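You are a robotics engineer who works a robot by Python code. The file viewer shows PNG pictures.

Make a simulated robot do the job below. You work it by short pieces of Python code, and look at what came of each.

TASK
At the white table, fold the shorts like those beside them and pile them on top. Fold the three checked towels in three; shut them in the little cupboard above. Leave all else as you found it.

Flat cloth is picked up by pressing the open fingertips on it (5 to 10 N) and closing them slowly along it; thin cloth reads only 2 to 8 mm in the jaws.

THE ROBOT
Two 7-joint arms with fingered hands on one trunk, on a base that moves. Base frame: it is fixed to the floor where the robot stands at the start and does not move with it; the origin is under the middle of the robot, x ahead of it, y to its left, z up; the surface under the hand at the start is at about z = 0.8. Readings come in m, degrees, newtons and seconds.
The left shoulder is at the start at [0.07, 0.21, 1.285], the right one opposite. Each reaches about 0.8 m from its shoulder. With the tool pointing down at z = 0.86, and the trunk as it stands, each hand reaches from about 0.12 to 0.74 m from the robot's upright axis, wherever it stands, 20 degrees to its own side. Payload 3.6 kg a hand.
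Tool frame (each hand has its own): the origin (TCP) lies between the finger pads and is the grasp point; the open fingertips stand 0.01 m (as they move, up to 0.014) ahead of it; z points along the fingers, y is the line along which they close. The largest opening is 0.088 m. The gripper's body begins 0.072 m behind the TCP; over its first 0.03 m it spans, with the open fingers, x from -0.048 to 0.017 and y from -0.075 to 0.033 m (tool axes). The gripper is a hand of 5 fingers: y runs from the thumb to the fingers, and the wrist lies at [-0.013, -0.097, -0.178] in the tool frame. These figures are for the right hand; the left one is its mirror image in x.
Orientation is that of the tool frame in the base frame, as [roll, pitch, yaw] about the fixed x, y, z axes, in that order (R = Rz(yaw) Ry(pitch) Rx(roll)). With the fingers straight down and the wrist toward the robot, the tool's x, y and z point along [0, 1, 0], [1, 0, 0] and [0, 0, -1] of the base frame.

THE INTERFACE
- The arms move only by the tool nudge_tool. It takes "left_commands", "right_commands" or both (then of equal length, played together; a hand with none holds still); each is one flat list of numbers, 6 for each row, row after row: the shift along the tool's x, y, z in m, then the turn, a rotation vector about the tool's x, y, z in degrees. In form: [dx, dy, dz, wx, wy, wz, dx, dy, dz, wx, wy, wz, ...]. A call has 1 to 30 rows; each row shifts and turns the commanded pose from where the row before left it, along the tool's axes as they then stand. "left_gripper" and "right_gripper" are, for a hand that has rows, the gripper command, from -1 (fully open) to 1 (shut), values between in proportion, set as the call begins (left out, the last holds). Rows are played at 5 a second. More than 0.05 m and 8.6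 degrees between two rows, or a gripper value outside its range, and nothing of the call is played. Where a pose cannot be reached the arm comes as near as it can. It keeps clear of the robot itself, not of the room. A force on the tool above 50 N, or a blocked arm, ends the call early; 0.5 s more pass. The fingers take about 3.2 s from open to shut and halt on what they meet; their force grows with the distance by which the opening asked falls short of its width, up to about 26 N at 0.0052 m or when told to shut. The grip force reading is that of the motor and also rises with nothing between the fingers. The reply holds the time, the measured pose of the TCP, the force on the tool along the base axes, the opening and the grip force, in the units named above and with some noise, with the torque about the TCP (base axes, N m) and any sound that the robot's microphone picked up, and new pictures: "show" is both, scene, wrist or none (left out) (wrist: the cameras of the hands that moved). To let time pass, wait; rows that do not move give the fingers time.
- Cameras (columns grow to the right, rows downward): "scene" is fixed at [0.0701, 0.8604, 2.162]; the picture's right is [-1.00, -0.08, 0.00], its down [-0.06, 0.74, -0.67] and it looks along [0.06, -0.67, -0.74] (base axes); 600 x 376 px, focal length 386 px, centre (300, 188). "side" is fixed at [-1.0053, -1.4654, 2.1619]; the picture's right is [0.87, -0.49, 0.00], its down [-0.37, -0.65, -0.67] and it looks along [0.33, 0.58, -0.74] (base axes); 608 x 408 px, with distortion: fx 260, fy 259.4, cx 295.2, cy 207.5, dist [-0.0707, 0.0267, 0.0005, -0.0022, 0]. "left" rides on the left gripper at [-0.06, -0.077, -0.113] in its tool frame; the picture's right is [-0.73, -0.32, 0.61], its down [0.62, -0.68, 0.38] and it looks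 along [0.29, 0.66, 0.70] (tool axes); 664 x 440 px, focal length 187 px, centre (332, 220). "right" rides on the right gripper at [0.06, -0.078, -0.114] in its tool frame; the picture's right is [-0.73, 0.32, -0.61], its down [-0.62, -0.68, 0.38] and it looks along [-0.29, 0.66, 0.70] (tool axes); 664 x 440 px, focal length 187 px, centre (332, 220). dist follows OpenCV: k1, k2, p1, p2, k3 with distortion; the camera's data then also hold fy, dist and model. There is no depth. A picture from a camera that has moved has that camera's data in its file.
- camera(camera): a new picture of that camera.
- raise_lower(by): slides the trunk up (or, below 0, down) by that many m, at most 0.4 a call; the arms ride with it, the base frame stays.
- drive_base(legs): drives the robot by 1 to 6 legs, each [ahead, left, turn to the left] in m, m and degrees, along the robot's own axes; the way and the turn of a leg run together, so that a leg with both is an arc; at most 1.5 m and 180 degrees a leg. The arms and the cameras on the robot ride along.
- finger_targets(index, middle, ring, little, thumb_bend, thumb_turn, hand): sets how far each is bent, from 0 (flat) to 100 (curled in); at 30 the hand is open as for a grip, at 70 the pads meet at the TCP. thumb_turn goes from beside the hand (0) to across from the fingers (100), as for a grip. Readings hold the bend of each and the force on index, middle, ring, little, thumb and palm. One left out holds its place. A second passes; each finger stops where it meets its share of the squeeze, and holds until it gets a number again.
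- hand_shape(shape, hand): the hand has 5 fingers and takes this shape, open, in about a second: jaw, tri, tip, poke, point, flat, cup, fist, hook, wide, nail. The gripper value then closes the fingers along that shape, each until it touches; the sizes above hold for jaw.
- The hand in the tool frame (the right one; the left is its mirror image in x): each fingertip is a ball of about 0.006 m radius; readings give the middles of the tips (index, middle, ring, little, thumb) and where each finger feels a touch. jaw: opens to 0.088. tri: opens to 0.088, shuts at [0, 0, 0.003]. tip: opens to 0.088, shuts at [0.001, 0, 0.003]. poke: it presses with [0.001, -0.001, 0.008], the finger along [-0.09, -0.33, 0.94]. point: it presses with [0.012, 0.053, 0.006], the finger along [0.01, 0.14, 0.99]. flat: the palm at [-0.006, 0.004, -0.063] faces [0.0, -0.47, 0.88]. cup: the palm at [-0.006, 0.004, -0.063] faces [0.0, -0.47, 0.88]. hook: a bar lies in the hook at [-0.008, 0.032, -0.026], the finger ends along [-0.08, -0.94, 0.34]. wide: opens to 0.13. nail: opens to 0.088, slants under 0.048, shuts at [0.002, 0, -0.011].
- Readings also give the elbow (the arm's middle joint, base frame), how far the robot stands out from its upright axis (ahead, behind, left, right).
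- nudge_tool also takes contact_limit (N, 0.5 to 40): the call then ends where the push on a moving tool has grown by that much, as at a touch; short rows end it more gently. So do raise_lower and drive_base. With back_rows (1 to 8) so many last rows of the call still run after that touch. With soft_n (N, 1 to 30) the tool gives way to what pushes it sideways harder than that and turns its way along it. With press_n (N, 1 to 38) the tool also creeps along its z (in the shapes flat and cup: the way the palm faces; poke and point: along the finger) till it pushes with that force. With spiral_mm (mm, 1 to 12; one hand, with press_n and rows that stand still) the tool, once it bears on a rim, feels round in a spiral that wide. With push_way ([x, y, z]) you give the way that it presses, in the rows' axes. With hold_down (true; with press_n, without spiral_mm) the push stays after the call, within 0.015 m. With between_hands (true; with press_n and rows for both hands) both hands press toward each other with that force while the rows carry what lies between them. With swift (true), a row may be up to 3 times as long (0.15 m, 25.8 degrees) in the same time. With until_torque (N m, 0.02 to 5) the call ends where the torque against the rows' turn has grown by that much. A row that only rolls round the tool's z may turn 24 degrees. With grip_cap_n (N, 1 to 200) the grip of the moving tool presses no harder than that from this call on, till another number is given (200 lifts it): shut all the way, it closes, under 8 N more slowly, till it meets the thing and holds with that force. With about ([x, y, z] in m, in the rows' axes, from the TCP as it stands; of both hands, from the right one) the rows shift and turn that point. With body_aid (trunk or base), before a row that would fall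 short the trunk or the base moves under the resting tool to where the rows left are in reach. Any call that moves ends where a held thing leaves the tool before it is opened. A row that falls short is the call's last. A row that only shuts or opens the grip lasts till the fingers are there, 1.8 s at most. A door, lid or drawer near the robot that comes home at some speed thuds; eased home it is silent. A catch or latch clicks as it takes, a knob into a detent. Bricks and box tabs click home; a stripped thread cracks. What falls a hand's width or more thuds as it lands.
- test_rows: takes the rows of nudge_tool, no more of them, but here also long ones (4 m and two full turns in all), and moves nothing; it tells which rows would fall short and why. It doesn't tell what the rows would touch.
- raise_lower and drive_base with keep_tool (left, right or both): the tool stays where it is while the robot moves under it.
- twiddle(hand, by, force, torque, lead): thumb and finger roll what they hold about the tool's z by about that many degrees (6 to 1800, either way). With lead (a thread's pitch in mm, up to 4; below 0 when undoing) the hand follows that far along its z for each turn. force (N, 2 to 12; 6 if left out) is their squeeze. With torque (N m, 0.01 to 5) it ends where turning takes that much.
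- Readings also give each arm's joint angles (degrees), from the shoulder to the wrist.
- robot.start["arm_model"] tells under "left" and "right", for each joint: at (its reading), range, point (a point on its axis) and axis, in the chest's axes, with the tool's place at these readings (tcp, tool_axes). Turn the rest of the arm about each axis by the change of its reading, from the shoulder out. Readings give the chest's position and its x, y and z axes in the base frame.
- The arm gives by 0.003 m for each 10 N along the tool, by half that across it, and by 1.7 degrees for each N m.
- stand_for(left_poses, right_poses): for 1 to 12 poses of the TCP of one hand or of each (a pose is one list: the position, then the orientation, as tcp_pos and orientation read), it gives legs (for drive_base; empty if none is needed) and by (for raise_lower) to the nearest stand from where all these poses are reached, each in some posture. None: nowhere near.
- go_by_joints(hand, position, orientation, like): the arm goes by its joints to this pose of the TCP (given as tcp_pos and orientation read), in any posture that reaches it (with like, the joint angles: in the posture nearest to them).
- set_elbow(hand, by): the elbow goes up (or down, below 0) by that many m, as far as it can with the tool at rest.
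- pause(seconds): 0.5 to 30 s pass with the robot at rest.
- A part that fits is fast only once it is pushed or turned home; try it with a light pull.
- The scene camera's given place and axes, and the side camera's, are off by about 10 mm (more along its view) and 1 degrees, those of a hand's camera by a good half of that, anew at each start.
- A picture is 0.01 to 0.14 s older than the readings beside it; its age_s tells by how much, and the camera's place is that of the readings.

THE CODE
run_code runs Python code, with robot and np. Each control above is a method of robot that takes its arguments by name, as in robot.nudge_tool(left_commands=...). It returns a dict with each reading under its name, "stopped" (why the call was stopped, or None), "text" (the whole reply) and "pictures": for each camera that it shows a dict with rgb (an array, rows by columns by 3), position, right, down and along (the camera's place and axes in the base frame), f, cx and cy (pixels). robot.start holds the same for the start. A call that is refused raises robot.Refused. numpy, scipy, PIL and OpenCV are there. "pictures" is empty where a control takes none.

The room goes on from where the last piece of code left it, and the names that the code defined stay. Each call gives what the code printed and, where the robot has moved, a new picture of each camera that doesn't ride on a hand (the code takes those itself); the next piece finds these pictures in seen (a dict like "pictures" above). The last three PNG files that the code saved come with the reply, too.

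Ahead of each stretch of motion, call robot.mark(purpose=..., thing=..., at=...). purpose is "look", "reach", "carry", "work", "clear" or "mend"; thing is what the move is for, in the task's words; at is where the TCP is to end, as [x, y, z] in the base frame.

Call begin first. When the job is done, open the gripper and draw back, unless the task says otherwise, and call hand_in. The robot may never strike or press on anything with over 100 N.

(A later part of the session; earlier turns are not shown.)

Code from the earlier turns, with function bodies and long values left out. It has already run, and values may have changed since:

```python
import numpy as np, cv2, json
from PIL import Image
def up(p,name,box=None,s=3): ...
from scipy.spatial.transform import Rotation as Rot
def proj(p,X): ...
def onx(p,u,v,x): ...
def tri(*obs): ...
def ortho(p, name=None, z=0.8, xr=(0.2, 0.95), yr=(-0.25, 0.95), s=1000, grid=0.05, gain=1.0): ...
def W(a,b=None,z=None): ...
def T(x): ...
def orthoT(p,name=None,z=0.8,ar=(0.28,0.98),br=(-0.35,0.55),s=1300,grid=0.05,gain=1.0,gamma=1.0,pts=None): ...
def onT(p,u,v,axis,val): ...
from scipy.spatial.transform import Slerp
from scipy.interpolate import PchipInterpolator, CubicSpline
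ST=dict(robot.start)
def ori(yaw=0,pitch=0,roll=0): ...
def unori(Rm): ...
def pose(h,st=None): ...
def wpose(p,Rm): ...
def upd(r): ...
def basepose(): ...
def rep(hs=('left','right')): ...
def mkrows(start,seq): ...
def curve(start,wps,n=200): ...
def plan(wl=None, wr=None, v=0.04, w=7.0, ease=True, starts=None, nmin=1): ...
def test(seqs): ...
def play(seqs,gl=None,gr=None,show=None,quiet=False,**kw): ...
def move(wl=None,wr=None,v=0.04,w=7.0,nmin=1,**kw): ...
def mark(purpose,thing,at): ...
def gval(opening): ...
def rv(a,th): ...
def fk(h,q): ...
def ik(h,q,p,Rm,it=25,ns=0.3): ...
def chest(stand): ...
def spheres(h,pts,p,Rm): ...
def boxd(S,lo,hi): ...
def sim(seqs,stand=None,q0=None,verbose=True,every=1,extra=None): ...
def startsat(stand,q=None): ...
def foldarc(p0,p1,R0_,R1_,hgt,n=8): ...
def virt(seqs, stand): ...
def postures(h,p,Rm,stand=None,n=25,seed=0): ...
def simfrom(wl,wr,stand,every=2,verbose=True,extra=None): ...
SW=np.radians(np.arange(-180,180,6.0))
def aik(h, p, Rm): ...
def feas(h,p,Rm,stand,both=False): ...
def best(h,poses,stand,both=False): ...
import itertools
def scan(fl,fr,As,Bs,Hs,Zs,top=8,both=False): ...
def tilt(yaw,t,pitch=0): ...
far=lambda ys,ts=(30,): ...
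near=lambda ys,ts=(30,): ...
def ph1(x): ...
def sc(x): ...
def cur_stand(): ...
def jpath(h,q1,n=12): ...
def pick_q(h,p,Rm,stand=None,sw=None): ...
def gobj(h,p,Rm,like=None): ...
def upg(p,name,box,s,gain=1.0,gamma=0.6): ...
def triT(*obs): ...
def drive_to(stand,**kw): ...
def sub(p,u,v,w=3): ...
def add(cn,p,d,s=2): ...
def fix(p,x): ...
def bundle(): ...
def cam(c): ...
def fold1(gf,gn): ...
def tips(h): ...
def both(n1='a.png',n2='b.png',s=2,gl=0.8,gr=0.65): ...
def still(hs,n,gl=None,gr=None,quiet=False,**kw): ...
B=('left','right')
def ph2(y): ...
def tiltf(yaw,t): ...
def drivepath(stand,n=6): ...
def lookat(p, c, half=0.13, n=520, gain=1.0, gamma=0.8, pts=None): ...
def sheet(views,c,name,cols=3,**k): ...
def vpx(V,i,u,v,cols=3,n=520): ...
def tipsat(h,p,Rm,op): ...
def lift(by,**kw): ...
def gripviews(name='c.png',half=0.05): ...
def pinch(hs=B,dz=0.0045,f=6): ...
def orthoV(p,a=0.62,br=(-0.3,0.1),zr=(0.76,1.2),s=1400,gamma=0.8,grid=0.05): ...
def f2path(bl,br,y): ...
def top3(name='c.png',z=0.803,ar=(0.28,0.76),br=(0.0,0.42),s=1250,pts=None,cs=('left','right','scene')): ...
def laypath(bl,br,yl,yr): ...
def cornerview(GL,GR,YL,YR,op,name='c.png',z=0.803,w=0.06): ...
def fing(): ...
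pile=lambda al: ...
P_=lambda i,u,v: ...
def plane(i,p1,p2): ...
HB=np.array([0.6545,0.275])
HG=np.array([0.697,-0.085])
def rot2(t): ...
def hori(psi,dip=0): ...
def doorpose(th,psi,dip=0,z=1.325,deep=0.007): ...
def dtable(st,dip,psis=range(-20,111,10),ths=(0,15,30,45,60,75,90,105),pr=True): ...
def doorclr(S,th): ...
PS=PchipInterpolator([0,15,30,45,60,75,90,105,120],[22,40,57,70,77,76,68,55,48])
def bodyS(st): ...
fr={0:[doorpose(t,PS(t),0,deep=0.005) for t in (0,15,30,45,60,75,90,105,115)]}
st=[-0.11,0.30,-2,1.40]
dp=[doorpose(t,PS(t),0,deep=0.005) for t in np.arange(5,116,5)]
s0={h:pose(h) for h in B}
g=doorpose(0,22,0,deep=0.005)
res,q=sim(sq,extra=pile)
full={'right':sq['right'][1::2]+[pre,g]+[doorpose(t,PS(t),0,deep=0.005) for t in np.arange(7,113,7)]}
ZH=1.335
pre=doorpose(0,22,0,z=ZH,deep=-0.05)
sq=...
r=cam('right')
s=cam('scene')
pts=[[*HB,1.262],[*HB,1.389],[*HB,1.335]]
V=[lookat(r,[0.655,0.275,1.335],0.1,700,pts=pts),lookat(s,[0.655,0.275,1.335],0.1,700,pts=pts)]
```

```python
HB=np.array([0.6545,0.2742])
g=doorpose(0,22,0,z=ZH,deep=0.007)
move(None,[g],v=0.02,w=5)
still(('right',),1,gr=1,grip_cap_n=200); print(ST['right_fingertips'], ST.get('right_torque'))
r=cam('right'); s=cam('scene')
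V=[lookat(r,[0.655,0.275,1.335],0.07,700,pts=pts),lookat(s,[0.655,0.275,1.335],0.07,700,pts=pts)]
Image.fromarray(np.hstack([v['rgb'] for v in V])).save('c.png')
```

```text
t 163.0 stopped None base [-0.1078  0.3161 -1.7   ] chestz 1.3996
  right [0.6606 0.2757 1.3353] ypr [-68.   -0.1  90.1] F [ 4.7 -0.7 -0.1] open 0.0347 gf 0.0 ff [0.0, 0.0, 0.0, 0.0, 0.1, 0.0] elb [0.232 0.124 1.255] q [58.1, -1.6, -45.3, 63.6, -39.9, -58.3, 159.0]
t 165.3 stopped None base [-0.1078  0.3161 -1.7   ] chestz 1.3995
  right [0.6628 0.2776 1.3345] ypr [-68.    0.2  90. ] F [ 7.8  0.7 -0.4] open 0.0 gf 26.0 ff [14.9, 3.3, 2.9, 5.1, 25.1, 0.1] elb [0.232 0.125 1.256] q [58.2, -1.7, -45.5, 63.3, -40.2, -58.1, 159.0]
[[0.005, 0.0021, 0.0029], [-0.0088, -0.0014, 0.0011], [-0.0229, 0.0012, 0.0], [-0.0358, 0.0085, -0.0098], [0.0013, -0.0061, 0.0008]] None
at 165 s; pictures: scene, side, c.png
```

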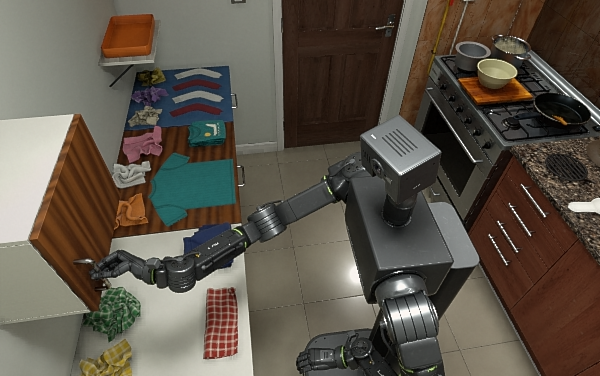

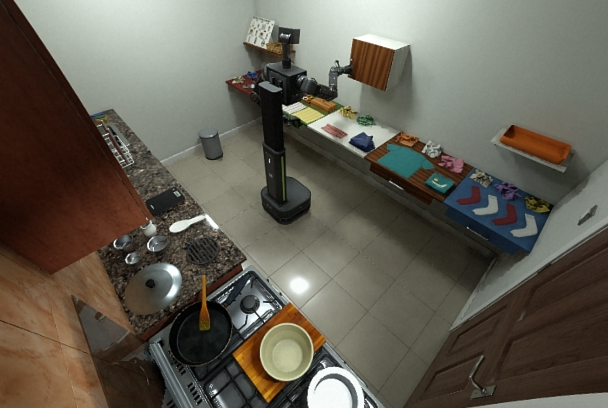

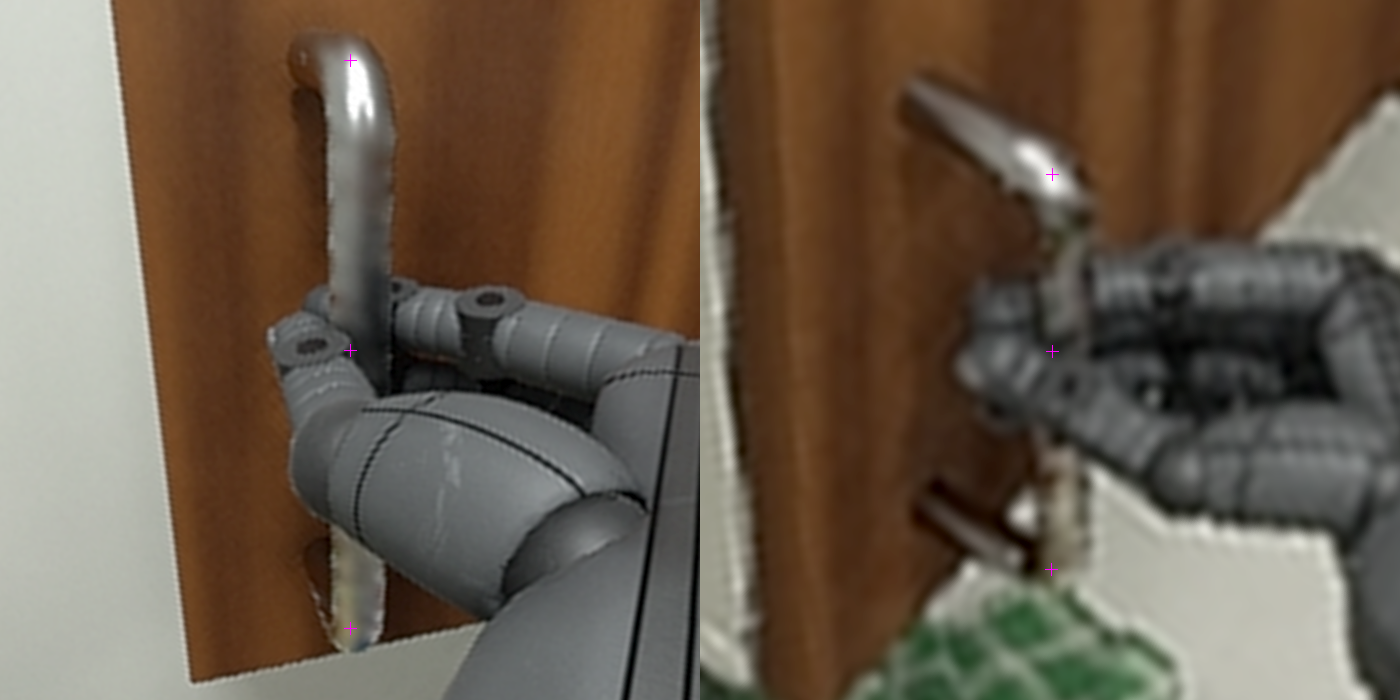

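```python
def dseq(ths): return {'right':[doorpose(t,PS(t),0,z=ZH,deep=0.009) for t in ths]}
mark('work','cupboard door',doorpose(105,PS(105),0,z=ZH)[0])
r=play(dseq([0.7,1.8,3.2,5,8,12,16.5,21,25,27]),soft_n=12)
print(r['text'][:1500]); print(doorpose(27,PS(27),0,z=ZH,deep=0.009)[0],PS(27)-90)
```

```text
t 167.9 stopped None base [-0.1078  0.3161 -1.7   ] chestz 1.3996
  right [0.497  0.2257 1.3357] ypr [-36.2   0.2  90.3] F [ 1.2  4.  -0.9] open 0.0 gf 25.7 ff [4.2, 0.0, 1.7, 2.5, 28.0, 0.0] elb [ 0.133 -0.061  1.204] q [37.3, 34.5, -39.7, 116.8, -3.0, -43.7, 139.5]
clock: 167.9
left_tcp_pos: [0.0538, 0.4448, 0.8925]
left_orientation: [152.0, -4.6, 93.1]
left_force: [-0.1, -0.4, -0.1]
left_ft_torque: [0.01, -0.01, 0.03]
left_opening: 0.0304
left_gripper_force: 0.1
left_shape: jaw
left_bend: [56.0, 56.0, 57.0, 56.0, 56.0, 100.0]
left_finger forces: [0.0, 0.0, 0.0, 0.0, 0.0, 0.0]
left_fingertips: [[-0.0049, 0.0212, 0.0031], [0.0088, 0.0214, 0.004], [0.0231, 0.0205, 0.0001], [0.0362, 0.023, -0.0105], [-0.0001, -0.0228, 0.0023]]
left_joint angles: [-14.2, 39.2, -67.7, 107.3, -73.8, -59.2, 99.0]
left_elbow: [-0.241, 0.659, 1.15]
right_tcp_pos: [0.4276, 0.3392, 1.3357]
right_orientation: [34.2, -89.6, -146.4]
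right_force: [0.2, 4.2, -0.9]
right_ft_torque: [-0.09, -0.24, 0.42]
right_opening: 0.0
right_gripper_force: 25.7
right_shape: jaw
right_bend: [71.0, 73.0, 73.0, 70.0, 68.0, 100.0]
right_finger forces: [4.2, 0.0, 1.7, 2.5, 28.0, 0.0]
right_fingertips: [[0.0052, 0.0009, 0.0024], [-0.0077, -0.0022, -0.0005], [-0.0227, -0.0028, -0.0009], [-0.0362, 0.0052, -0.0094], [0.0002, -0.0037, 0.0007]]
right_touch: [[0.0063, 0.0044, -0.0135], -, [-0.0256, 0.0044, -0.0124], [-0.0365, 0.0041, -0.0135], [0.0017, -0.0039, -0.0065]]
right_joint angles: [37.3, 34.5, -39.7, 116.8, -3.0, -43.7, 139.5]
right_elbow: [0.144, -0.027, 1.204]
right joints allow a turn about the tool's z of: [100.0, -330.0]
trunk travel left (down, up): [-0.935, 0.005]
robot x, y, heading: [-0.1811, 0.2806, 12.3]
stands out: [0.62, 0.27, 0.46, 0.44]
chest position: [-0.1766, 0.2824, 1
[0.5014 0.223  1.335 ] -36.09432380952381
at 168 s; pictures: scene, side
```

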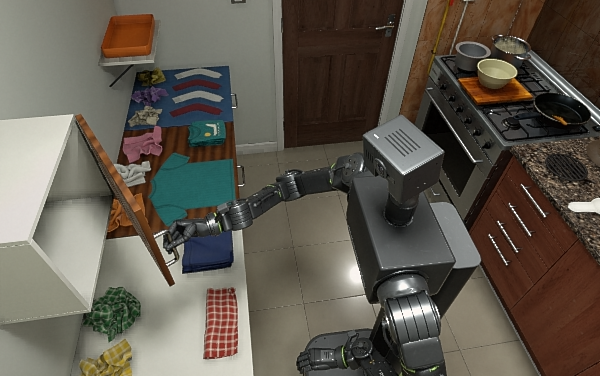

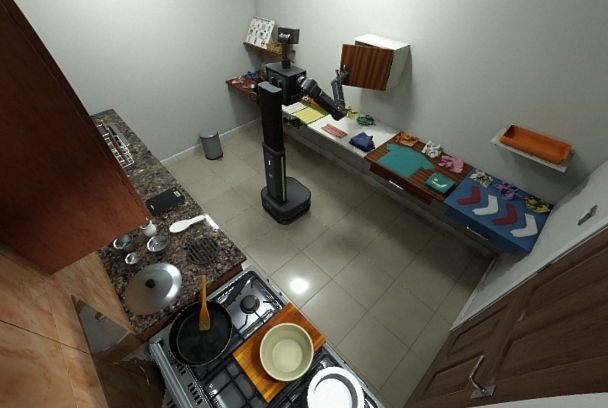

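```python
s=cam('scene'); r=cam('right')
a=orthoT(s,z=1.541,ar=(0.45,0.95),br=(-0.15,0.37),s=1500,grid=0.05,pts=[[*HG,1.541]])
b=orthoT(s,z=1.238,ar=(0.45,0.95),br=(-0.15,0.37),s=1500,grid=0.05,pts=[[*HG,1.238]])
Image.fromarray(np.hstack([a,b])).save('c.png')
up(r,'b.png',2) if False else Image.fromarray(np.asarray(r['rgb']).astype(np.uint8)).resize((1328,880),Image.LANCZOS).save('b.png')
```

```text
at 168 s; pictures: c.png, b.png
```

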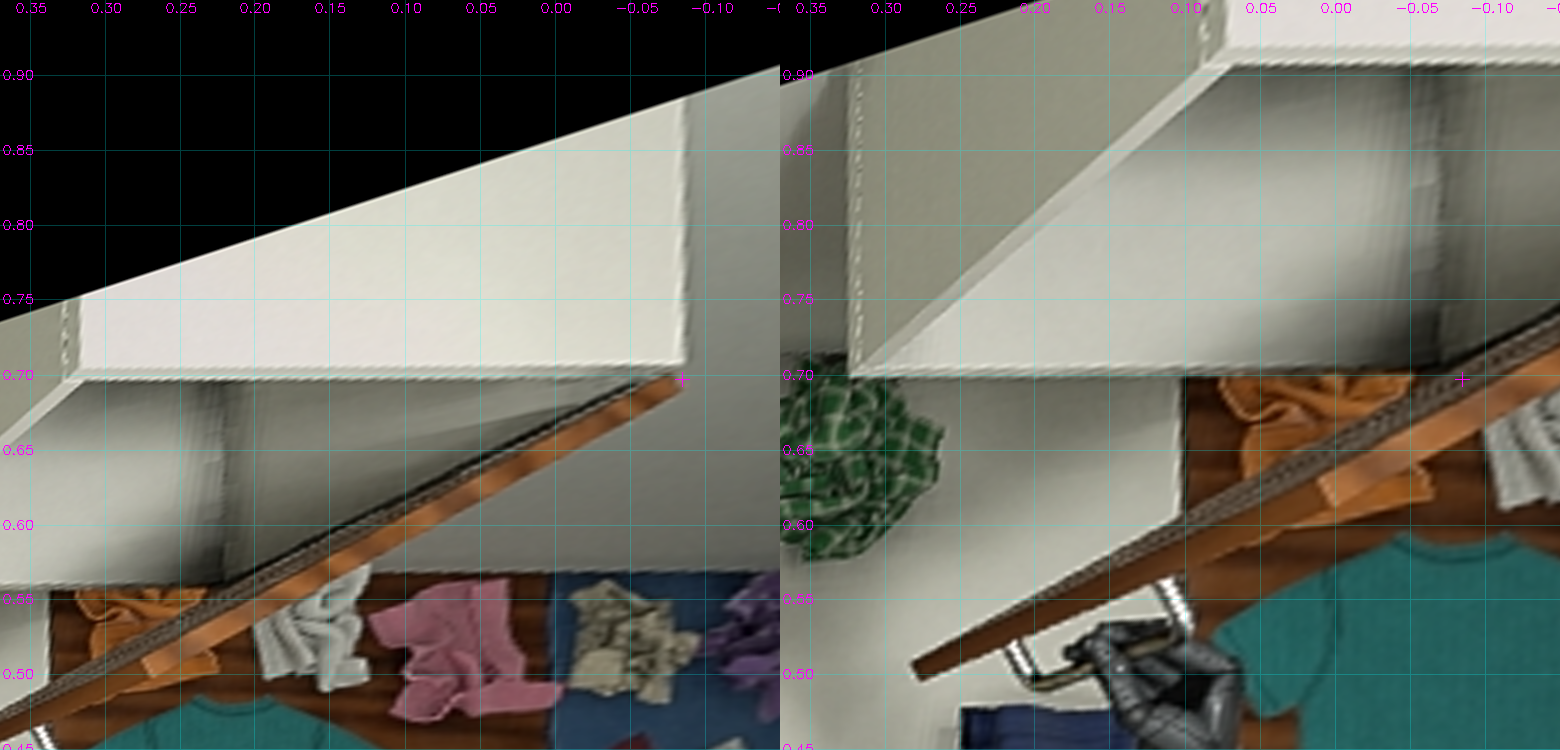

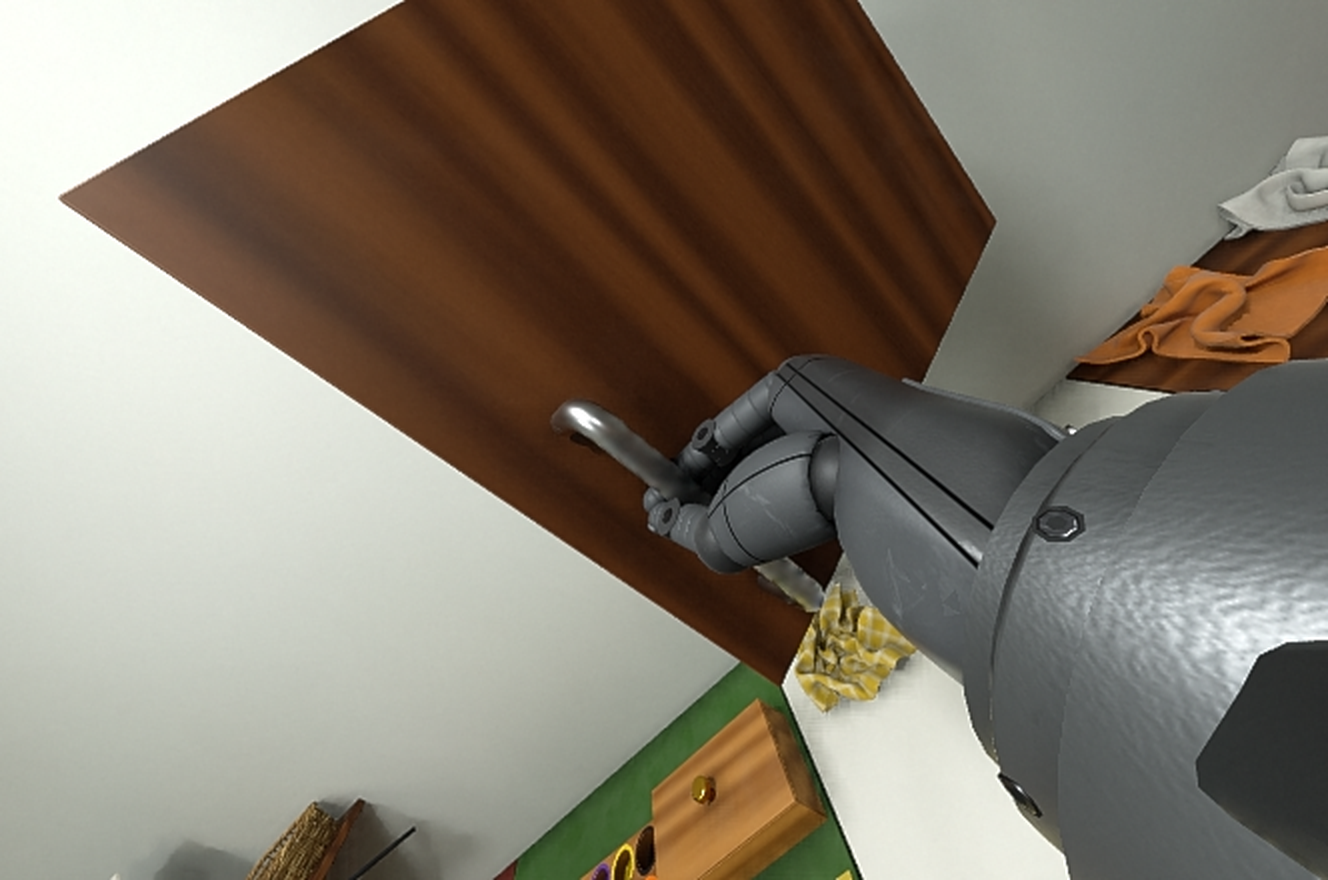

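```python
HG=np.array([0.688,-0.084]); HB=np.array([0.6525,0.2735])
def dseq(ths): return {'right':[doorpose(t,PS(t),0,z=ZH,deep=0.011) for t in ths]}
def doorang():
    p,Rm=pose('right'); b_=(p-0.011*Rm[:,2])[:2]-HG; return np.degrees(np.arctan2(b_[1],b_[0])-np.arctan2(*(HB-HG)[::-1]))%360, np.linalg.norm(b_)
print(doorang())
sq=dseq([30,35,41,47,53,59,65,71,77,82,86,88]); t=test(sq); print(t[:200])
if t.startswith('every'):
    r=play(sq,soft_n=10); print(doorang(),ST['right_ft_torque'])
```

```text
(np.float64(27.6221733282857), np.float64(0.3598654651822483))
every row is in reach
right fingertips at the last pose, as now bent (base frame): [[0.351, -0.015, 1.34], [0.348, -0.016, 1.327], [0.347, -0.017, 1.312], [0.354, -0.027, 1.298], [0.346, -0.016, 1.335
t 170.9 stopped None base [-0.1078  0.3161 -1.7   ] chestz 1.3995
  right [ 0.3346 -0.0964  1.3326] ypr [-21.   -0.1  90.8] F [22.6 -1.  -0.5] open 0.0 gf 23.6 ff [11.0, 0.0, 1.6, 5.4, 0.0, 0.0] elb [-0.115 -0.193  1.353] q [-65.8, 70.1, 58.7, 107.7, -0.5, 33.6, 169.3]
(np.float64(87.96130585125434), np.float64(0.35804632651508)) [0.13, -0.35, 1.17]
at 171 s; pictures: scene, side
```

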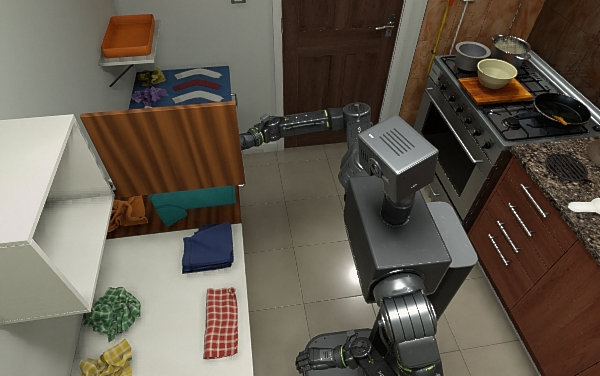

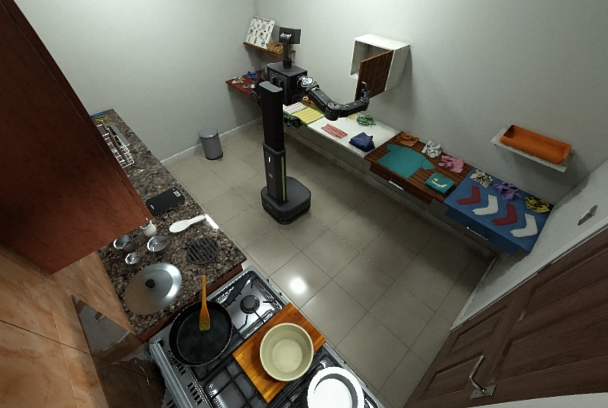

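```python
s=cam('scene'); r=cam('right')
a=orthoT(s,z=1.541,ar=(0.25,0.80),br=(-0.25,0.10),s=1500,grid=0.05,pts=[[*HG,1.541]])
V=lookat(r,pose('right')[0],0.07,a.shape[0])
Image.fromarray(np.hstack([a,V['rgb']])).save('c.png')
print(ST['right_fingertips'],ST['right_touch'])
HG=np.array([0.694,-0.084])
for PSx in (PS,PchipInterpolator([80,88,105,120],[72,69,62,58])):
    sq={'right':[doorpose(t,PSx(t),0,z=ZH,deep=0.011) for t in [89,92,96,100,104,108,112]]}
    print(sq['right'][0][0].round(4),test(sq)[:400])
```

```text
[[0.0066, 0.0044, 0.0047], [-0.0091, -0.0009, 0.0007], [-0.0235, -0.0039, -0.0016], [-0.0361, 0.0069, -0.0107], [-0.0003, 0.0017, -0.0008]] [[0.0066, 0.0103, -0.0239], None, [-0.0264, 0.0087, -0.0192], [-0.0396, 0.01, -0.0255], None]
[ 0.3398 -0.109   1.335 ] every row is in reach
right fingertips at the last pose, as now bent (base frame): [[0.431, -0.15, 1.341], [0.425, -0.15, 1.326], [0.421, -0.152, 1.312], [0.427, -0.164, 1.299], [0.427, -0.153, 1.335]]
[ 0.3398 -0.109   1.335 ] every row is in reach
right fingertips at the last pose, as now bent (base frame): [[0.429, -0.148, 1.341], [0.423, -0.15, 1.326], [0.42, -0.152, 1.312], [0.428, -0.163, 1.299], [0.426, -0.153, 1.335]]
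at 171 s; pictures: scene, side, c.png
```

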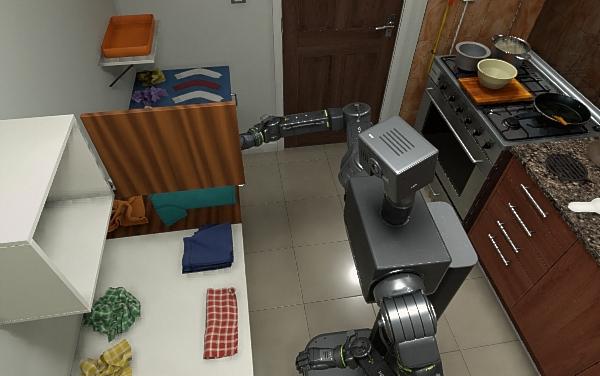

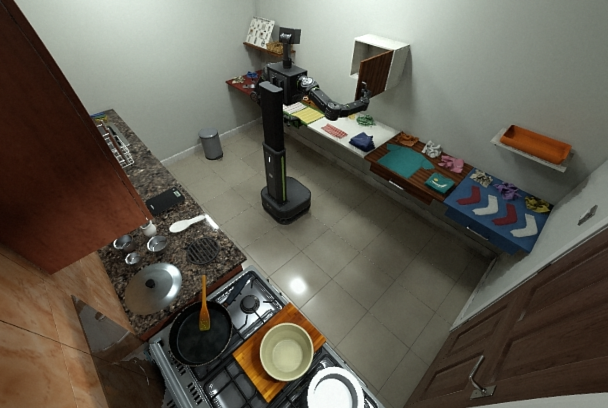

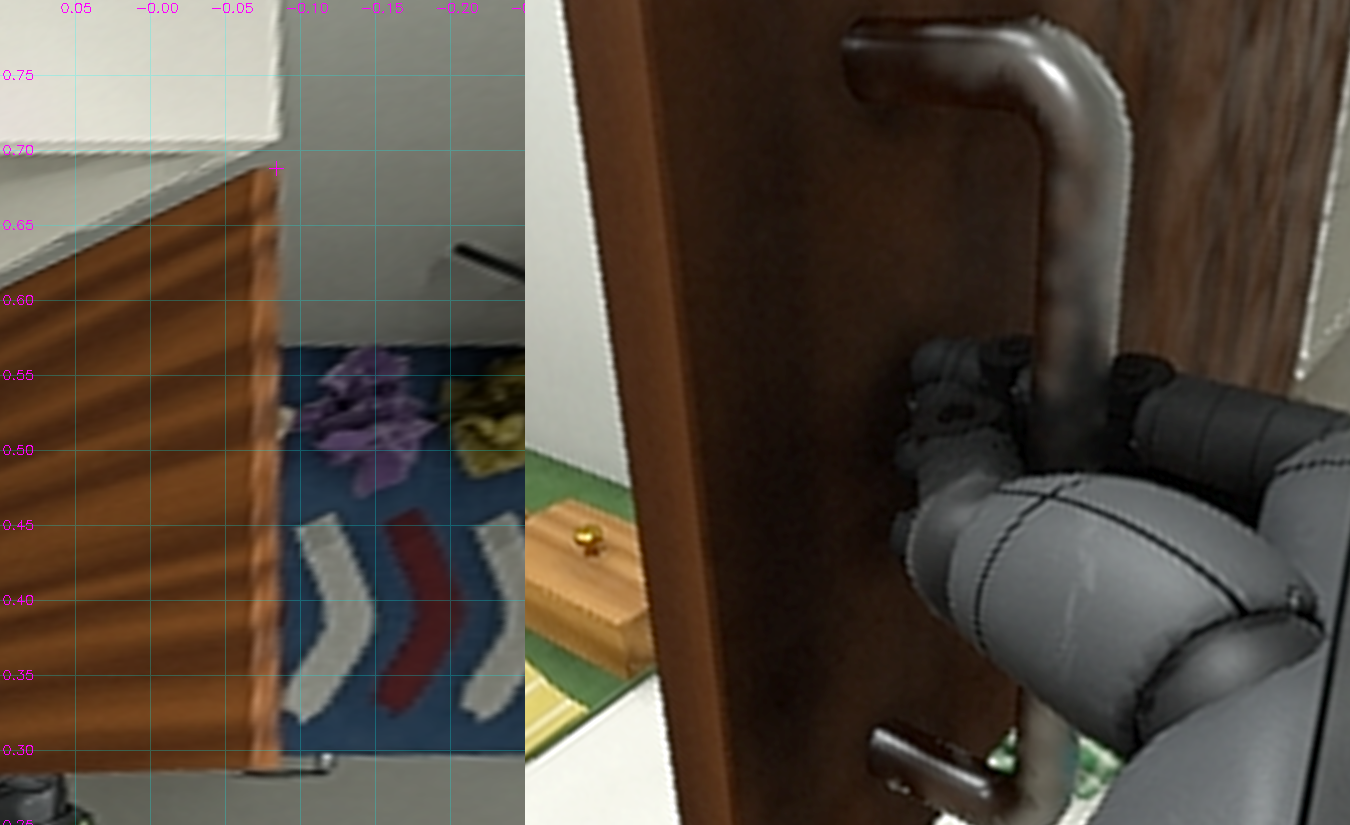

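```python
HG=np.array([0.688,-0.085]); HB=np.array([0.6535,0.2735])
def dp2(t,psi,deep,dy=0):
    p,Rm=doorpose(t,psi,0,z=ZH-0.001,deep=deep); return (p+dy*Rm[:,1],Rm)
sq={'right':[dp2(90.5,69,0.020,0.0),dp2(93,67,0.016),dp2(97,65,0.013),dp2(101,63,0.012),dp2(105,61,0.012),dp2(109,59,0.012)]}
print([x[0].round(4) for x in sq['right']]); t=test(sq); print(t[:100])
if t.startswith('every'):
    r=play(sq,contact_limit=14); print(doorang(),ST['right_ft_torque'],ST['right_touch'])
    s=cam('scene'); r=cam('right')
    a=orthoT(s,z=1.541,ar=(0.25,0.80),br=(-0.30,0.10),s=1400,grid=0.05,pts=[[*HG,1.541]])
    V=lookat(r,pose('right')[0],0.07,a.shape[0])
    Image.fromarray(np.hstack([a,V['rgb']])).save('c.png')
```

```text
[array([ 0.337, -0.104,  1.334]), array([ 0.338 , -0.1235,  1.334 ]), array([ 0.3419, -0.1512,  1.334 ]), array([ 0.3481, -0.1766,  1.334 ]), array([ 0.3565, -0.2006,  1.334 ]), array([ 0.3664, -0.2241,  1.334 ])]
every row is in reach
right fingertips at the last pose, as now bent (base frame): [[0.407, -0.13, 1
t 176.8 stopped None base [-0.1078  0.3161 -1.7   ] chestz 1.3997
  right [ 0.3658 -0.2198  1.3342] ypr [-31.    0.   89.9] F [24.1  6.2 -2.1] open 0.0 gf 26.1 ff [19.8, 2.7, 4.6, 6.9, 22.1, 0.0] elb [-0.08  -0.2    1.356] q [-55.6, 76.1, 51.6, 83.0, -0.4, 41.9, 171.0]
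(np.float64(108.25011955542212), np.float64(0.35820817454917175)) [0.22, -0.49, 0.93] [[0.007, 0.008, -0.0141], [-0.013, 0.0084, -0.0115], [-0.0237, 0.0086, -0.0129], [-0.0379, 0.0082, -0.0141], [0.0018, -0.0007, -0.0099]]
at 177 s; pictures: scene, side, c.png
```

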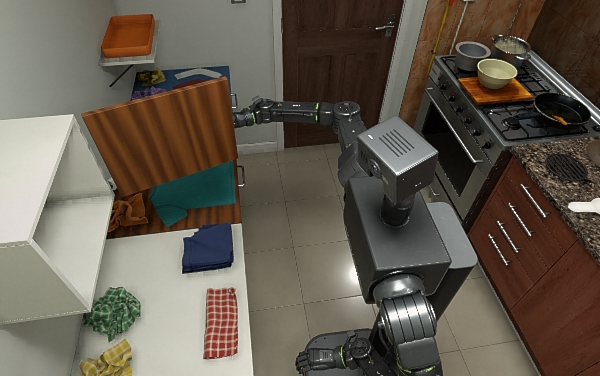

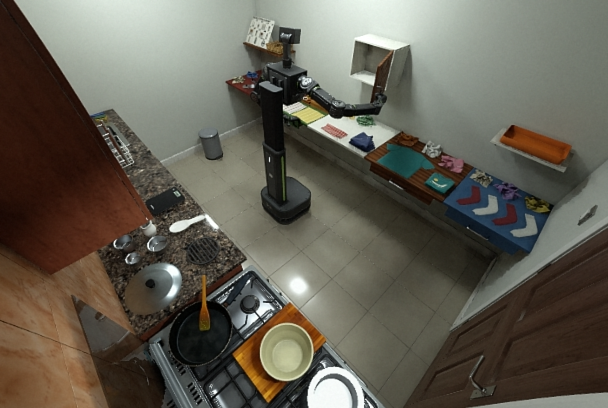

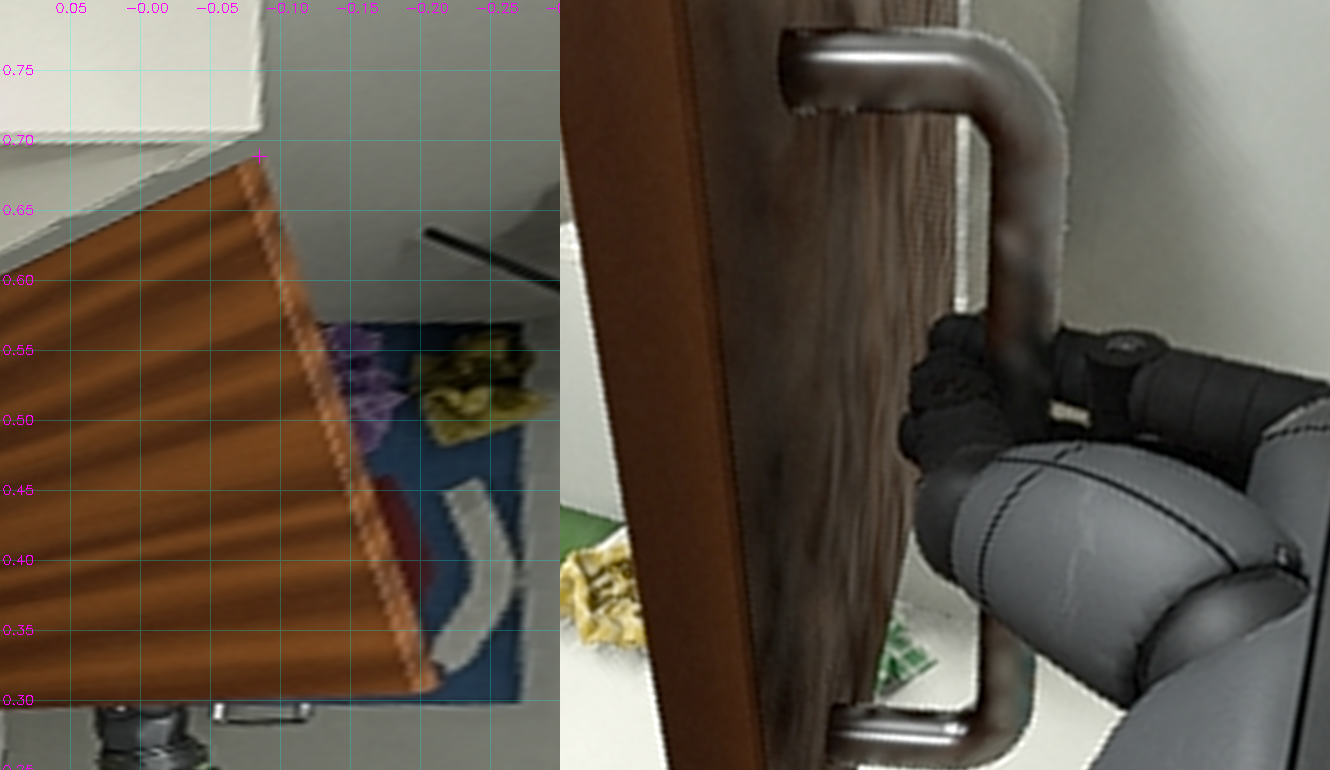

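```python
DTH=108.5
mark('clear','cupboard door',pose('right')[0]-0.055*pose('right')[1][:,2])
r=upd(robot.nudge_tool(right_commands=[0,0.005,0,0,0,0]+[0]*18,right_gripper=gval(0.023))); rep(('right',)); print(ST['right_fingertips'],ST['right_touch'])
r=cam('right'); V=lookat(r,pose('right')[0],0.06,600); Image.fromarray(V['rgb']).save('c.png')
p,Rm=pose('right'); sq={'right':[(p-d*Rm[:,2],Rm) for d in (0.008,0.025,0.045,0.06)]}; print(test(sq)[:200])
```

```text
t 179.0 stopped None base [-0.1078  0.3161 -1.7   ] chestz 1.3998
  right [ 0.3615 -0.2291  1.3337] ypr [-32.   -0.3  89.8] F [ 4.4 -2.6 -1.9] open 0.0252 gf 0.1 ff [0.0, 0.1, 0.1, 0.0, 0.2, 0.0] elb [-0.078 -0.2    1.358] q [-55.6, 76.8, 51.2, 81.8, -0.2, 41.4, 171.2]
[[0.0063, 0.0171, 0.0036], [-0.0095, 0.018, 0.0037], [-0.023, 0.0178, 0.0003], [-0.0349, 0.0198, -0.0112], [-0.0005, -0.0186, 0.0022]] [[0.007, 0.008, -0.0141], [-0.013, 0.0084, -0.0115], [-0.0237, 0.0086, -0.0129], [-0.0379, 0.0082, -0.0141], [0.0018, -0.0007, -0.0099]]
every row is in reach
right fingertips at the last pose, as now bent (base frame): [[0.405, -0.194, 1.339], [0.406, -0.194, 1.325], [0.405, -0.197, 1.311], [0.404, -0.208, 1.299], [0.372, -0.184, 1.33
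at 179 s; pictures: scene, side, c.png
```

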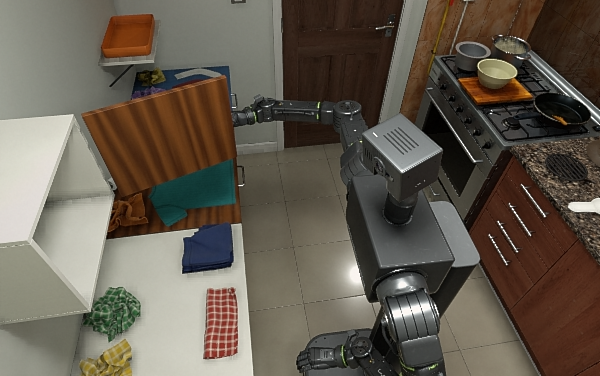

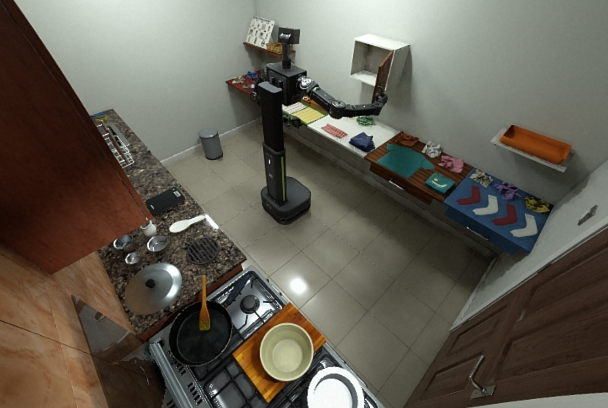

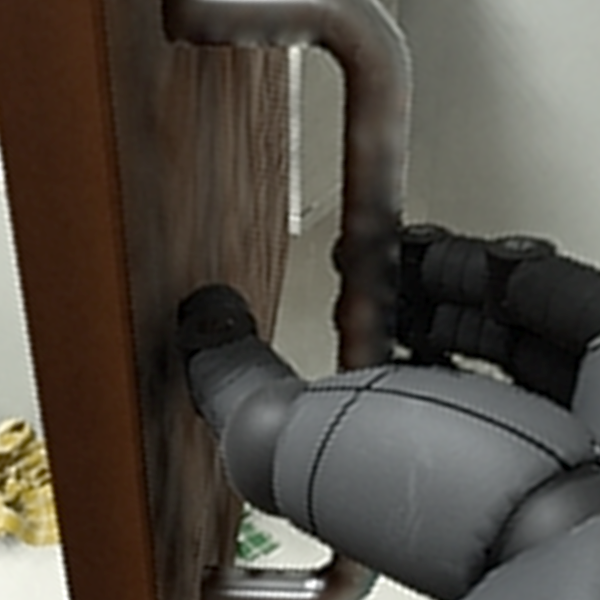

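```python
def inspath(b0,b1,y,zf=1.238,a0=0.39):
    prof=[(a0,0.815,8,0),(a0+0.04,0.96,15,0.1),(0.53,1.18,38,0.6),(0.63,zf+0.14,52,1),(0.73,zf+0.145,55,1),(0.85,zf+0.135,58,1),(0.79,zf+0.065,55,1),(0.735,zf+0.022,50,1)]
    return [([a,b0+(b1-b0)*k,z],tiltf(y,t)) for a,z,t,k in prof]
fl={y:inspath(0.308,0.222,y) for y in (0,-10)}; fr={y:inspath(0.098,0.012,y) for y in (0,10)}
o=scan(fl,fr,[0.0,0.03,0.06,0.09],[0.12,0.16,0.20,0.24],[-15,-8,0],[1.2,1.27,1.33,1.40],top=16)
```

```text
(np.float64(16.8), (0.0, 0.16, 0.0, 1.4), 17, -10, 17, 0)
(np.float64(15.6), (0.0, 0.12, 0.0, 1.4), 16, 0, 17, 10)
(np.float64(11.2), (0.03, 0.16, 0.0, 1.4), 12, 0, 11, 0)
(np.float64(10.9), (0.03, 0.24, -8.0, 1.4), 11, -10, 15, 10)
(np.float64(9.9), (0.03, 0.12, 0.0, 1.4), 10, 0, 13, 10)
(np.float64(9.8), (0.03, 0.2, -8.0, 1.4), 10, 0, 15, 0)
(np.float64(9.3), (0.03, 0.2, 0.0, 1.4), 13, -10, 9, 0)
(np.float64(8.8), (0.03, 0.24, 0.0, 1.4), 12, -10, 9, 10)
(np.float64(8.5), (0.0, 0.16, 0.0, 1.33), 9, -10, 9, 10)
(np.float64(8.0), (0.0, 0.12, 0.0, 1.33), 10, -10, 8, 10)
(np.float64(7.0), (0.06, 0.24, -8.0, 1.4), 7, -10, 9, 10)
(np.float64(6.5), (0.03, 0.16, -8.0, 1.4), 6, 0, 17, 10)
(np.float64(6.0), (0.06, 0.16, 0.0, 1.4), 7, 0, 6, 0)
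(np.float64(5.2), (0.06, 0.2, -8.0, 1.4), 5, 0, 10, 0)
(np.float64(5.1), (0.03, 0.16, 0.0, 1.33), 5, -10, 5, 0)
(np.float64(4.9), (0.0, 0.2, 0.0, 1.4), 5, -10, 15, 0)
at 179 s; pictures: none, as the robot has not moved
```

```python
def armS(h,q,st):
    c,C=chest(st); p,Rm,pts,_=fk(h,q); p=C@p+c; Rm=C@Rm; return spheres(h,pts@C.T+c,p,Rm)
def detail(h,ps,st):
    out=[]
    for p,Rm in ps:
        m,q=feas(h,p,Rm,st); k=m.argmax(); ok=np.where(m>0)[0]
        if q is None or len(ok)==0: out.append('X'); continue
        dc=[doorclr(armS(h,q[0,j],st),DTH) for j in ok]
        out.append('m%d sw%d[%d..%d] door %.2f/%.2f'%(m[k],np.degrees(SW[k]),np.degrees(SW[ok[0]]),np.degrees(SW[ok[-1]]),doorclr(armS(h,q[0,k],st),DTH),min(dc)))
    print(h,st); print('   '+'\n   '.join(out))
for st in([0.0,0.16,0,1.40],[0.02,0.2,-4,1.40]):
    detail('right',fr[10],st); detail('left',fl[-10],st)
```

```text
right [0.0, 0.16, 0, 1.4]
   m39 sw24[-18..119] door 0.18/0.01
   m26 sw18[0..126] door 0.18/-0.06
   m16 sw6[0..132] door 0.12/-0.06
   m22 sw114[-18..132] door -0.06/-0.06
   m36 sw78[-24..138] door -0.06/-0.06
   m29 sw29[-144..144] door 0.00/-0.00
   m49 sw66[-36..138] door -0.05/-0.06
   m44 sw42[-29..138] door -0.02/-0.06
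left [0.0, 0.16, 0, 1.4]
   m47 sw36[-12..132] door 0.51/0.51
   m28 sw6[-6..126] door 0.44/0.44
   m17 sw6[0..132] door 0.33/0.33
   m16 sw6[-12..150] door 0.27/0.27
   m31 sw36[-18..144] door 0.24/0.24
   m20 sw36[-138..144] door 0.22/0.22
   m41 sw84[-24..144] door 0.23/0.23
   m37 sw42[-18..144] door 0.24/0.24
right [0.02, 0.2, -4, 1.4]
   m43 sw24[-18..119] door 0.21/0.02
   m29 sw18[0..126] door 0.19/-0.05
   m13 sw6[0..126] door 0.12/-0.06
   m25 sw90[-24..132] door -0.04/-0.05
   m39 sw84[-24..138] door -0.06/-0.06
   m33 sw42[-138..144] door 0.00/0.00
   m52 sw72[-36..138] door -0.04/-0.05
   m46 sw42[-29..138] door -0.00/-0.06
left [0.02, 0.2, -4, 1.4]
   m44 sw24[-12..126] door 0.51/0.51
   m25 sw12[-6..119] door 0.44/0.44
   m13 sw12[6..59] door 0.33/0.33
   m13 sw6[-12..150] door 0.27/0.27
   m26 sw24[-12..144] door 0.24/0.24
   m36 sw90[-29..144] door 0.23/0.22
   m37 sw54[-18..144] door 0.23/0.23
   m32 sw29[-18..144] door 0.24/0.24
at 179 s; pictures: none, as the robot has not moved
```

```python
def swivel(h,st=None):
    p,Rm=pose(h); m,q=feas(h,p,Rm,st or cur_stand(),both=True); d=np.abs(q-np.array(ST[h+'_joint angles'])).sum(-1); i=np.unravel_index(d.argmin(),d.shape); return i[0],np.degrees(SW[i[1]]).round(),d[i].round()
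print(swivel('left'),swivel('right'))
def inspath(b0,b1,y,zf=1.238,a0=0.39):
    prof=[(a0,0.815,8,0),(a0+0.05,0.95,18,0.1),(0.58,1.16,40,0.6),(0.655,zf+0.135,52,1),(0.74,zf+0.145,54,1),(0.85,zf+0.135,54,1),(0.79,zf+0.065,52,1),(0.735,zf+0.022,48,1)]
    return [([a,b0+(b1-b0)*k,z],tiltf(y,t)) for a,z,t,k in prof]
def bysw(h,ps,st,sws=(6,18,30,42,54)):
    for sw in sws:
        k=np.abs(np.degrees(SW)-sw).argmin(); ms=[];dc=[]
        for p,Rm in ps:
            m,q=feas(h,p,Rm,st); ms.append(int(m[k])); dc.append(round(doorclr(armS(h,q[0,k],st),DTH),2) if q is not None else -1)
        print('  ',h,sw,ms,[float(x) for x in dc] if h=='right' else '')
for st in([0.03,0.20,-5,1.40],[0.03,0.22,-8,1.35],[0.05,0.22,-8,1.40]):
    print(st); bysw('right',inspath(0.098,0.012,8),st); bysw('left',inspath(0.308,0.222,-8),st,(30,54,66))
```

```text
(np.int64(0), np.float64(6.0), np.float64(6.0)) (np.int64(1), np.float64(90.0), np.float64(6.0))
[0.03, 0.2, -5, 1.4]
   right 6 [34, 18, 25, 19, 23, 20, 22, 24] [0.23, 0.21, 0.1, 0.05, 0.03, 0.01, 0.02, 0.03]
   right 18 [40, 32, 25, 20, 31, 25, 29, 32] [0.21, 0.2, 0.1, 0.05, 0.03, 0.01, 0.02, 0.03]
   right 30 [39, 29, 25, 21, 35, 29, 35, 39] [0.18, 0.17, 0.09, 0.01, 0.01, 0.01, 0.02, 0.03]
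   right 42 [35, 25, 25, 22, 36, 33, 41, 42] [0.15, 0.14, 0.06, -0.03, -0.02, 0.0, 0.0, -0.01]
   right 54 [31, 21, 25, 23, 36, 36, 46, 42] [0.12, 0.1, 0.02, -0.04, -0.05, 0.0, -0.02, -0.03]
   left 30 [41, 27, 18, 8, 23, 26, 30, 29] 
   left 54 [31, 18, 9, 3, 19, 34, 32, 23] 
   left 66 [26, 13, 5, 2, 18, 37, 30, 21] 
[0.03, 0.22, -8, 1.35]
   right 6 [35, 8, 22, 14, 22, 18, 21, 22] [0.25, 0.22, 0.1, 0.05, 0.03, 0.01, 0.02, 0.03]
   right 18 [38, 23, 22, 16, 29, 22, 27, 30] [0.24, 0.21, 0.1, 0.05, 0.03, 0.01, 0.02, 0.03]
   right 30 [35, 23, 22, 18, 33, 26, 34, 38] [0.21, 0.19, 0.1, 0.02, 0.02, 0.0, 0.02, 0.03]
   right 42 [32, 21, 22, 20, 34, 27, 39, 39] [0.19, 0.16, 0.07, -0.02, -0.01, 0.0, 0.01, 0.01]
   right 54 [28, 18, 22, 23, 36, 27, 44, 40] [0.15, 0.13, 0.04, -0.04, -0.03, 0.0, -0.01, -0.02]
   left 30 [29, 17, 8, 1, 16, 27, 30, 21] 
   left 54 [20, 7, 0, -2, 14, 35, 26, 17] 
   left 66 [15, 3, -2, -2, 13, 37, 25, 15] 
[0.05, 0.22, -8, 1.4]
   right 6 [35, 22, 22, 18, 22, 19, 22, 23] [0.23, 0.22, 0.1, 0.05, 0.03, 0.01, 0.02, 0.03]
   right 18 [42, 30, 22, 20, 31, 25, 29, 32] [0.22, 0.2, 0.1, 0.05, 0.03, 0.01, 0.02, 0.03]
   right 30 [42, 30, 22, 22, 34, 29, 35, 39] [0.19, 0.18, 0.09, 0.01, 0.02, 0.01, 0.02, 0.03]
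   right 42 [37, 28, 22, 23, 36, 34, 41, 42] [0.16, 0.15, 0.06, -0.02, -0.02, 0.0, 0.01, -0.0]
   right 54 [33, 23, 22, 24, 37, 37, 47, 42] [0.13, 0.11, 0.03, -0.04, -0.04, 0.0, -0.02, -0.03]
   left 30 [34, 22, 13, 3, 17, 29, 31, 24] 
   left 54 [23, 10, 3, -2, 13, 34, 25, 17] 
   left 66 [18, 5, -1, -4, 11, 33, 23, 15]
at 179 s; pictures: none, as the robot has not moved
```

```python
def cupclr(S):
    return min(boxd(S,[0.703,-0.086,1.22],[0.92,0.315,1.238]),boxd(S,[0.703,-0.086,1.524],[0.92,0.315,1.542]),boxd(S,[0.703,-0.086,1.22],[0.92,-0.068,1.542]),boxd(S,[0.703,0.297,1.22],[0.92,0.315,1.542]),boxd(S,[0.90,-0.086,1.22],[0.92,0.315,1.542]))
def evalst(st,pl_,pr_,swr=(12,18,24),swl=(6,18,30)):
    ML=np.array([feas('left',p,Rm,st)[0] for p,Rm in pl_]).min(0); FR=[feas('right',p,Rm,st) for p,Rm in pr_]; MR=np.array([f[0] for f in FR]).min(0)
    ix=lambda sw: np.abs(np.degrees(SW)-sw).argmin()
    ml=max(ML[ix(s)] for s in swl); s=max(swr,key=lambda s:MR[ix(s)]); mr=MR[ix(s)]
    if min(ml,mr)<0: return None
    dc=[min(doorclr(armS('right',f[1][0,ix(s2)],st),DTH) for f in FR) for s2 in (18,30)]
    return round(min(ml,mr),1),tuple(st),round(ml),round(mr),s,np.round(dc,3).tolist()
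o=[]
for y in (0,6):
  for st in itertools.product([-0.02,0.0,0.02,0.04],[0.14,0.17,0.20,0.23],[-8,-4,0,4],[1.40]):
    e=evalst(st,inspath(0.305,0.229,-y),inspath(0.10,0.024,y))
    if e: o.append(e+(y,))
o.sort(key=lambda x:-x[0])
for x in o[:22]: print(x)
```

```text
(np.float64(19.1), (0.0, 0.14, 0, 1.4), 19, 20, 18, [0.02, -0.01], 6)
(np.float64(17.7), (0.0, 0.14, 0, 1.4), 18, 18, 18, [0.03, -0.004], 0)
(np.float64(16.7), (0.02, 0.17, -4, 1.4), 17, 20, 18, [0.02, 0.001], 6)
(np.float64(16.6), (0.02, 0.14, -4, 1.4), 17, 18, 24, [0.02, -0.013], 6)
(np.float64(16.4), (0.0, 0.17, 0, 1.4), 16, 21, 12, [0.02, 0.004], 6)
(np.float64(16.4), (0.02, 0.14, 0, 1.4), 16, 17, 18, [0.02, -0.014], 6)
(np.float64(16.0), (0.02, 0.14, -4, 1.4), 16, 16, 24, [0.03, -0.008], 0)
(np.float64(16.0), (0.02, 0.17, -4, 1.4), 16, 18, 18, [0.03, 0.006], 0)
(np.float64(15.8), (0.02, 0.14, 4, 1.4), 17, 16, 12, [0.02, -0.016], 6)
(np.float64(15.8), (0.02, 0.17, 0, 1.4), 16, 18, 12, [0.02, -0.001], 6)
(np.float64(15.5), (0.0, 0.2, -4, 1.4), 16, 16, 12, [0.02, 0.02], 6)
(np.float64(15.4), (0.02, 0.14, 0, 1.4), 15, 15, 18, [0.03, -0.009], 0)
(np.float64(15.4), (0.02, 0.23, -8, 1.4), 15, 21, 18, [0.02, 0.02], 6)
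(np.float64(15.0), (0.02, 0.2, -8, 1.4), 15, 20, 24, [0.02, 0.018], 6)
(np.float64(14.9), (0.02, 0.2, -4, 1.4), 15, 21, 24, [0.02, 0.015], 6)
(np.float64(14.8), (0.02, 0.17, -8, 1.4), 15, 17, 24, [0.02, 0.003], 6)
(np.float64(14.8), (0.02, 0.17, 4, 1.4), 15, 16, 12, [0.02, -0.002], 6)
(np.float64(14.5), (0.0, 0.2, -4, 1.4), 15, 16, 12, [0.03, 0.026], 0)
(np.float64(14.4), (0.02, 0.14, 4, 1.4), 14, 15, 12, [0.028, -0.011], 0)
(np.float64(14.4), (0.02, 0.23, -8, 1.4), 14, 22, 24, [0.03, 0.03], 0)
(np.float64(14.2), (0.0, 0.17, 0, 1.4), 14, 20, 12, [0.03, 0.009], 0)
(np.float64(14.2), (0.02, 0.2, -8, 1.4), 14, 19, 24, [0.03, 0.023], 0)
at 179 s; pictures: none, as the robot has not moved
```

```python
STI=[0.015,0.22,-6,1.40]
print(evalst(STI,inspath(0.305,0.229,-3),inspath(0.10,0.024,3)))
def relpose(p,Rm,st_from,st_to):
    c0,C0=chest(st_from); c1,C1=chest(st_to); return c1+C1@C0.T@(np.array(p)-c0), C1@C0.T@Rm
print(startsat(STI)['left'][0])
tp,tR=relpose([0.33,0.10,0.90],tiltf(3,15),STI,cur_stand()); print(tp)
q1,m1=pick_q('right',tp,tR,sw=20); print(q1.round(),m1)
p,Rm=pose('right'); pw=p-0.04*Rm[:,2]
c,C=chest(cur_stand()); q0,e,_=ik('right',ST['right_joint angles'],C.T@(pw-c),C.T@Rm,it=20); print(np.round(q0),e)
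for t in np.linspace(0,1,11):
    q=np.array(q0)+(q1-np.array(q0))*t; S=armS('right',q,cur_stand()); pp,RR,_,_=fk('right',q)
    print(round(t,1),(C@pp+c).round(3),'door',round(doorclr(S,DTH),3),'pile',round(pile(S),3),'table',round(boxd(S,[0.33,-2,0.6],[0.93,2,0.83]),3))
```

```text
(np.float64(14.5), (0.015, 0.22, -6, 1.4), 15, 23, 24, [0.025, 0.025])
[0.2864 0.3014 0.8936]
[0.2153 0.2198 0.8998]
[-15.  29. -49. 112. -40. -49.  66.] 31.038529861434316
[-57.  78.  52.  73.   1.  49. 171.] 8.779096337648016e-10
0.0 [ 0.34  -0.263  1.334] door 0.027 pile 0.419 table 0.455
0.1 [ 0.332 -0.268  1.247] door 0.039 pile 0.341 table 0.38
0.2 [ 0.317 -0.259  1.159] door 0.061 pile 0.263 table 0.299
0.3 [ 0.299 -0.234  1.077] door 0.103 pile 0.191 table 0.224
0.4 [ 0.281 -0.193  1.004] door 0.143 pile 0.137 table 0.161
0.5 [ 0.264 -0.137  0.944] door 0.201 pile 0.105 table 0.115
0.6 [ 0.251 -0.071  0.9  ] door 0.24 pile 0.093 table 0.087
0.7 [0.24  0.001 0.874] door 0.282 pile 0.094 table 0.075
0.8 [0.232 0.077 0.866] door 0.324 pile 0.115 table 0.076
0.9 [0.224 0.151 0.875] door 0.359 pile 0.17 table 0.087
1.0 [0.216 0.219 0.9  ] door 0.38 pile 0.238 table 0.111
at 179 s; pictures: none, as the robot has not moved
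```

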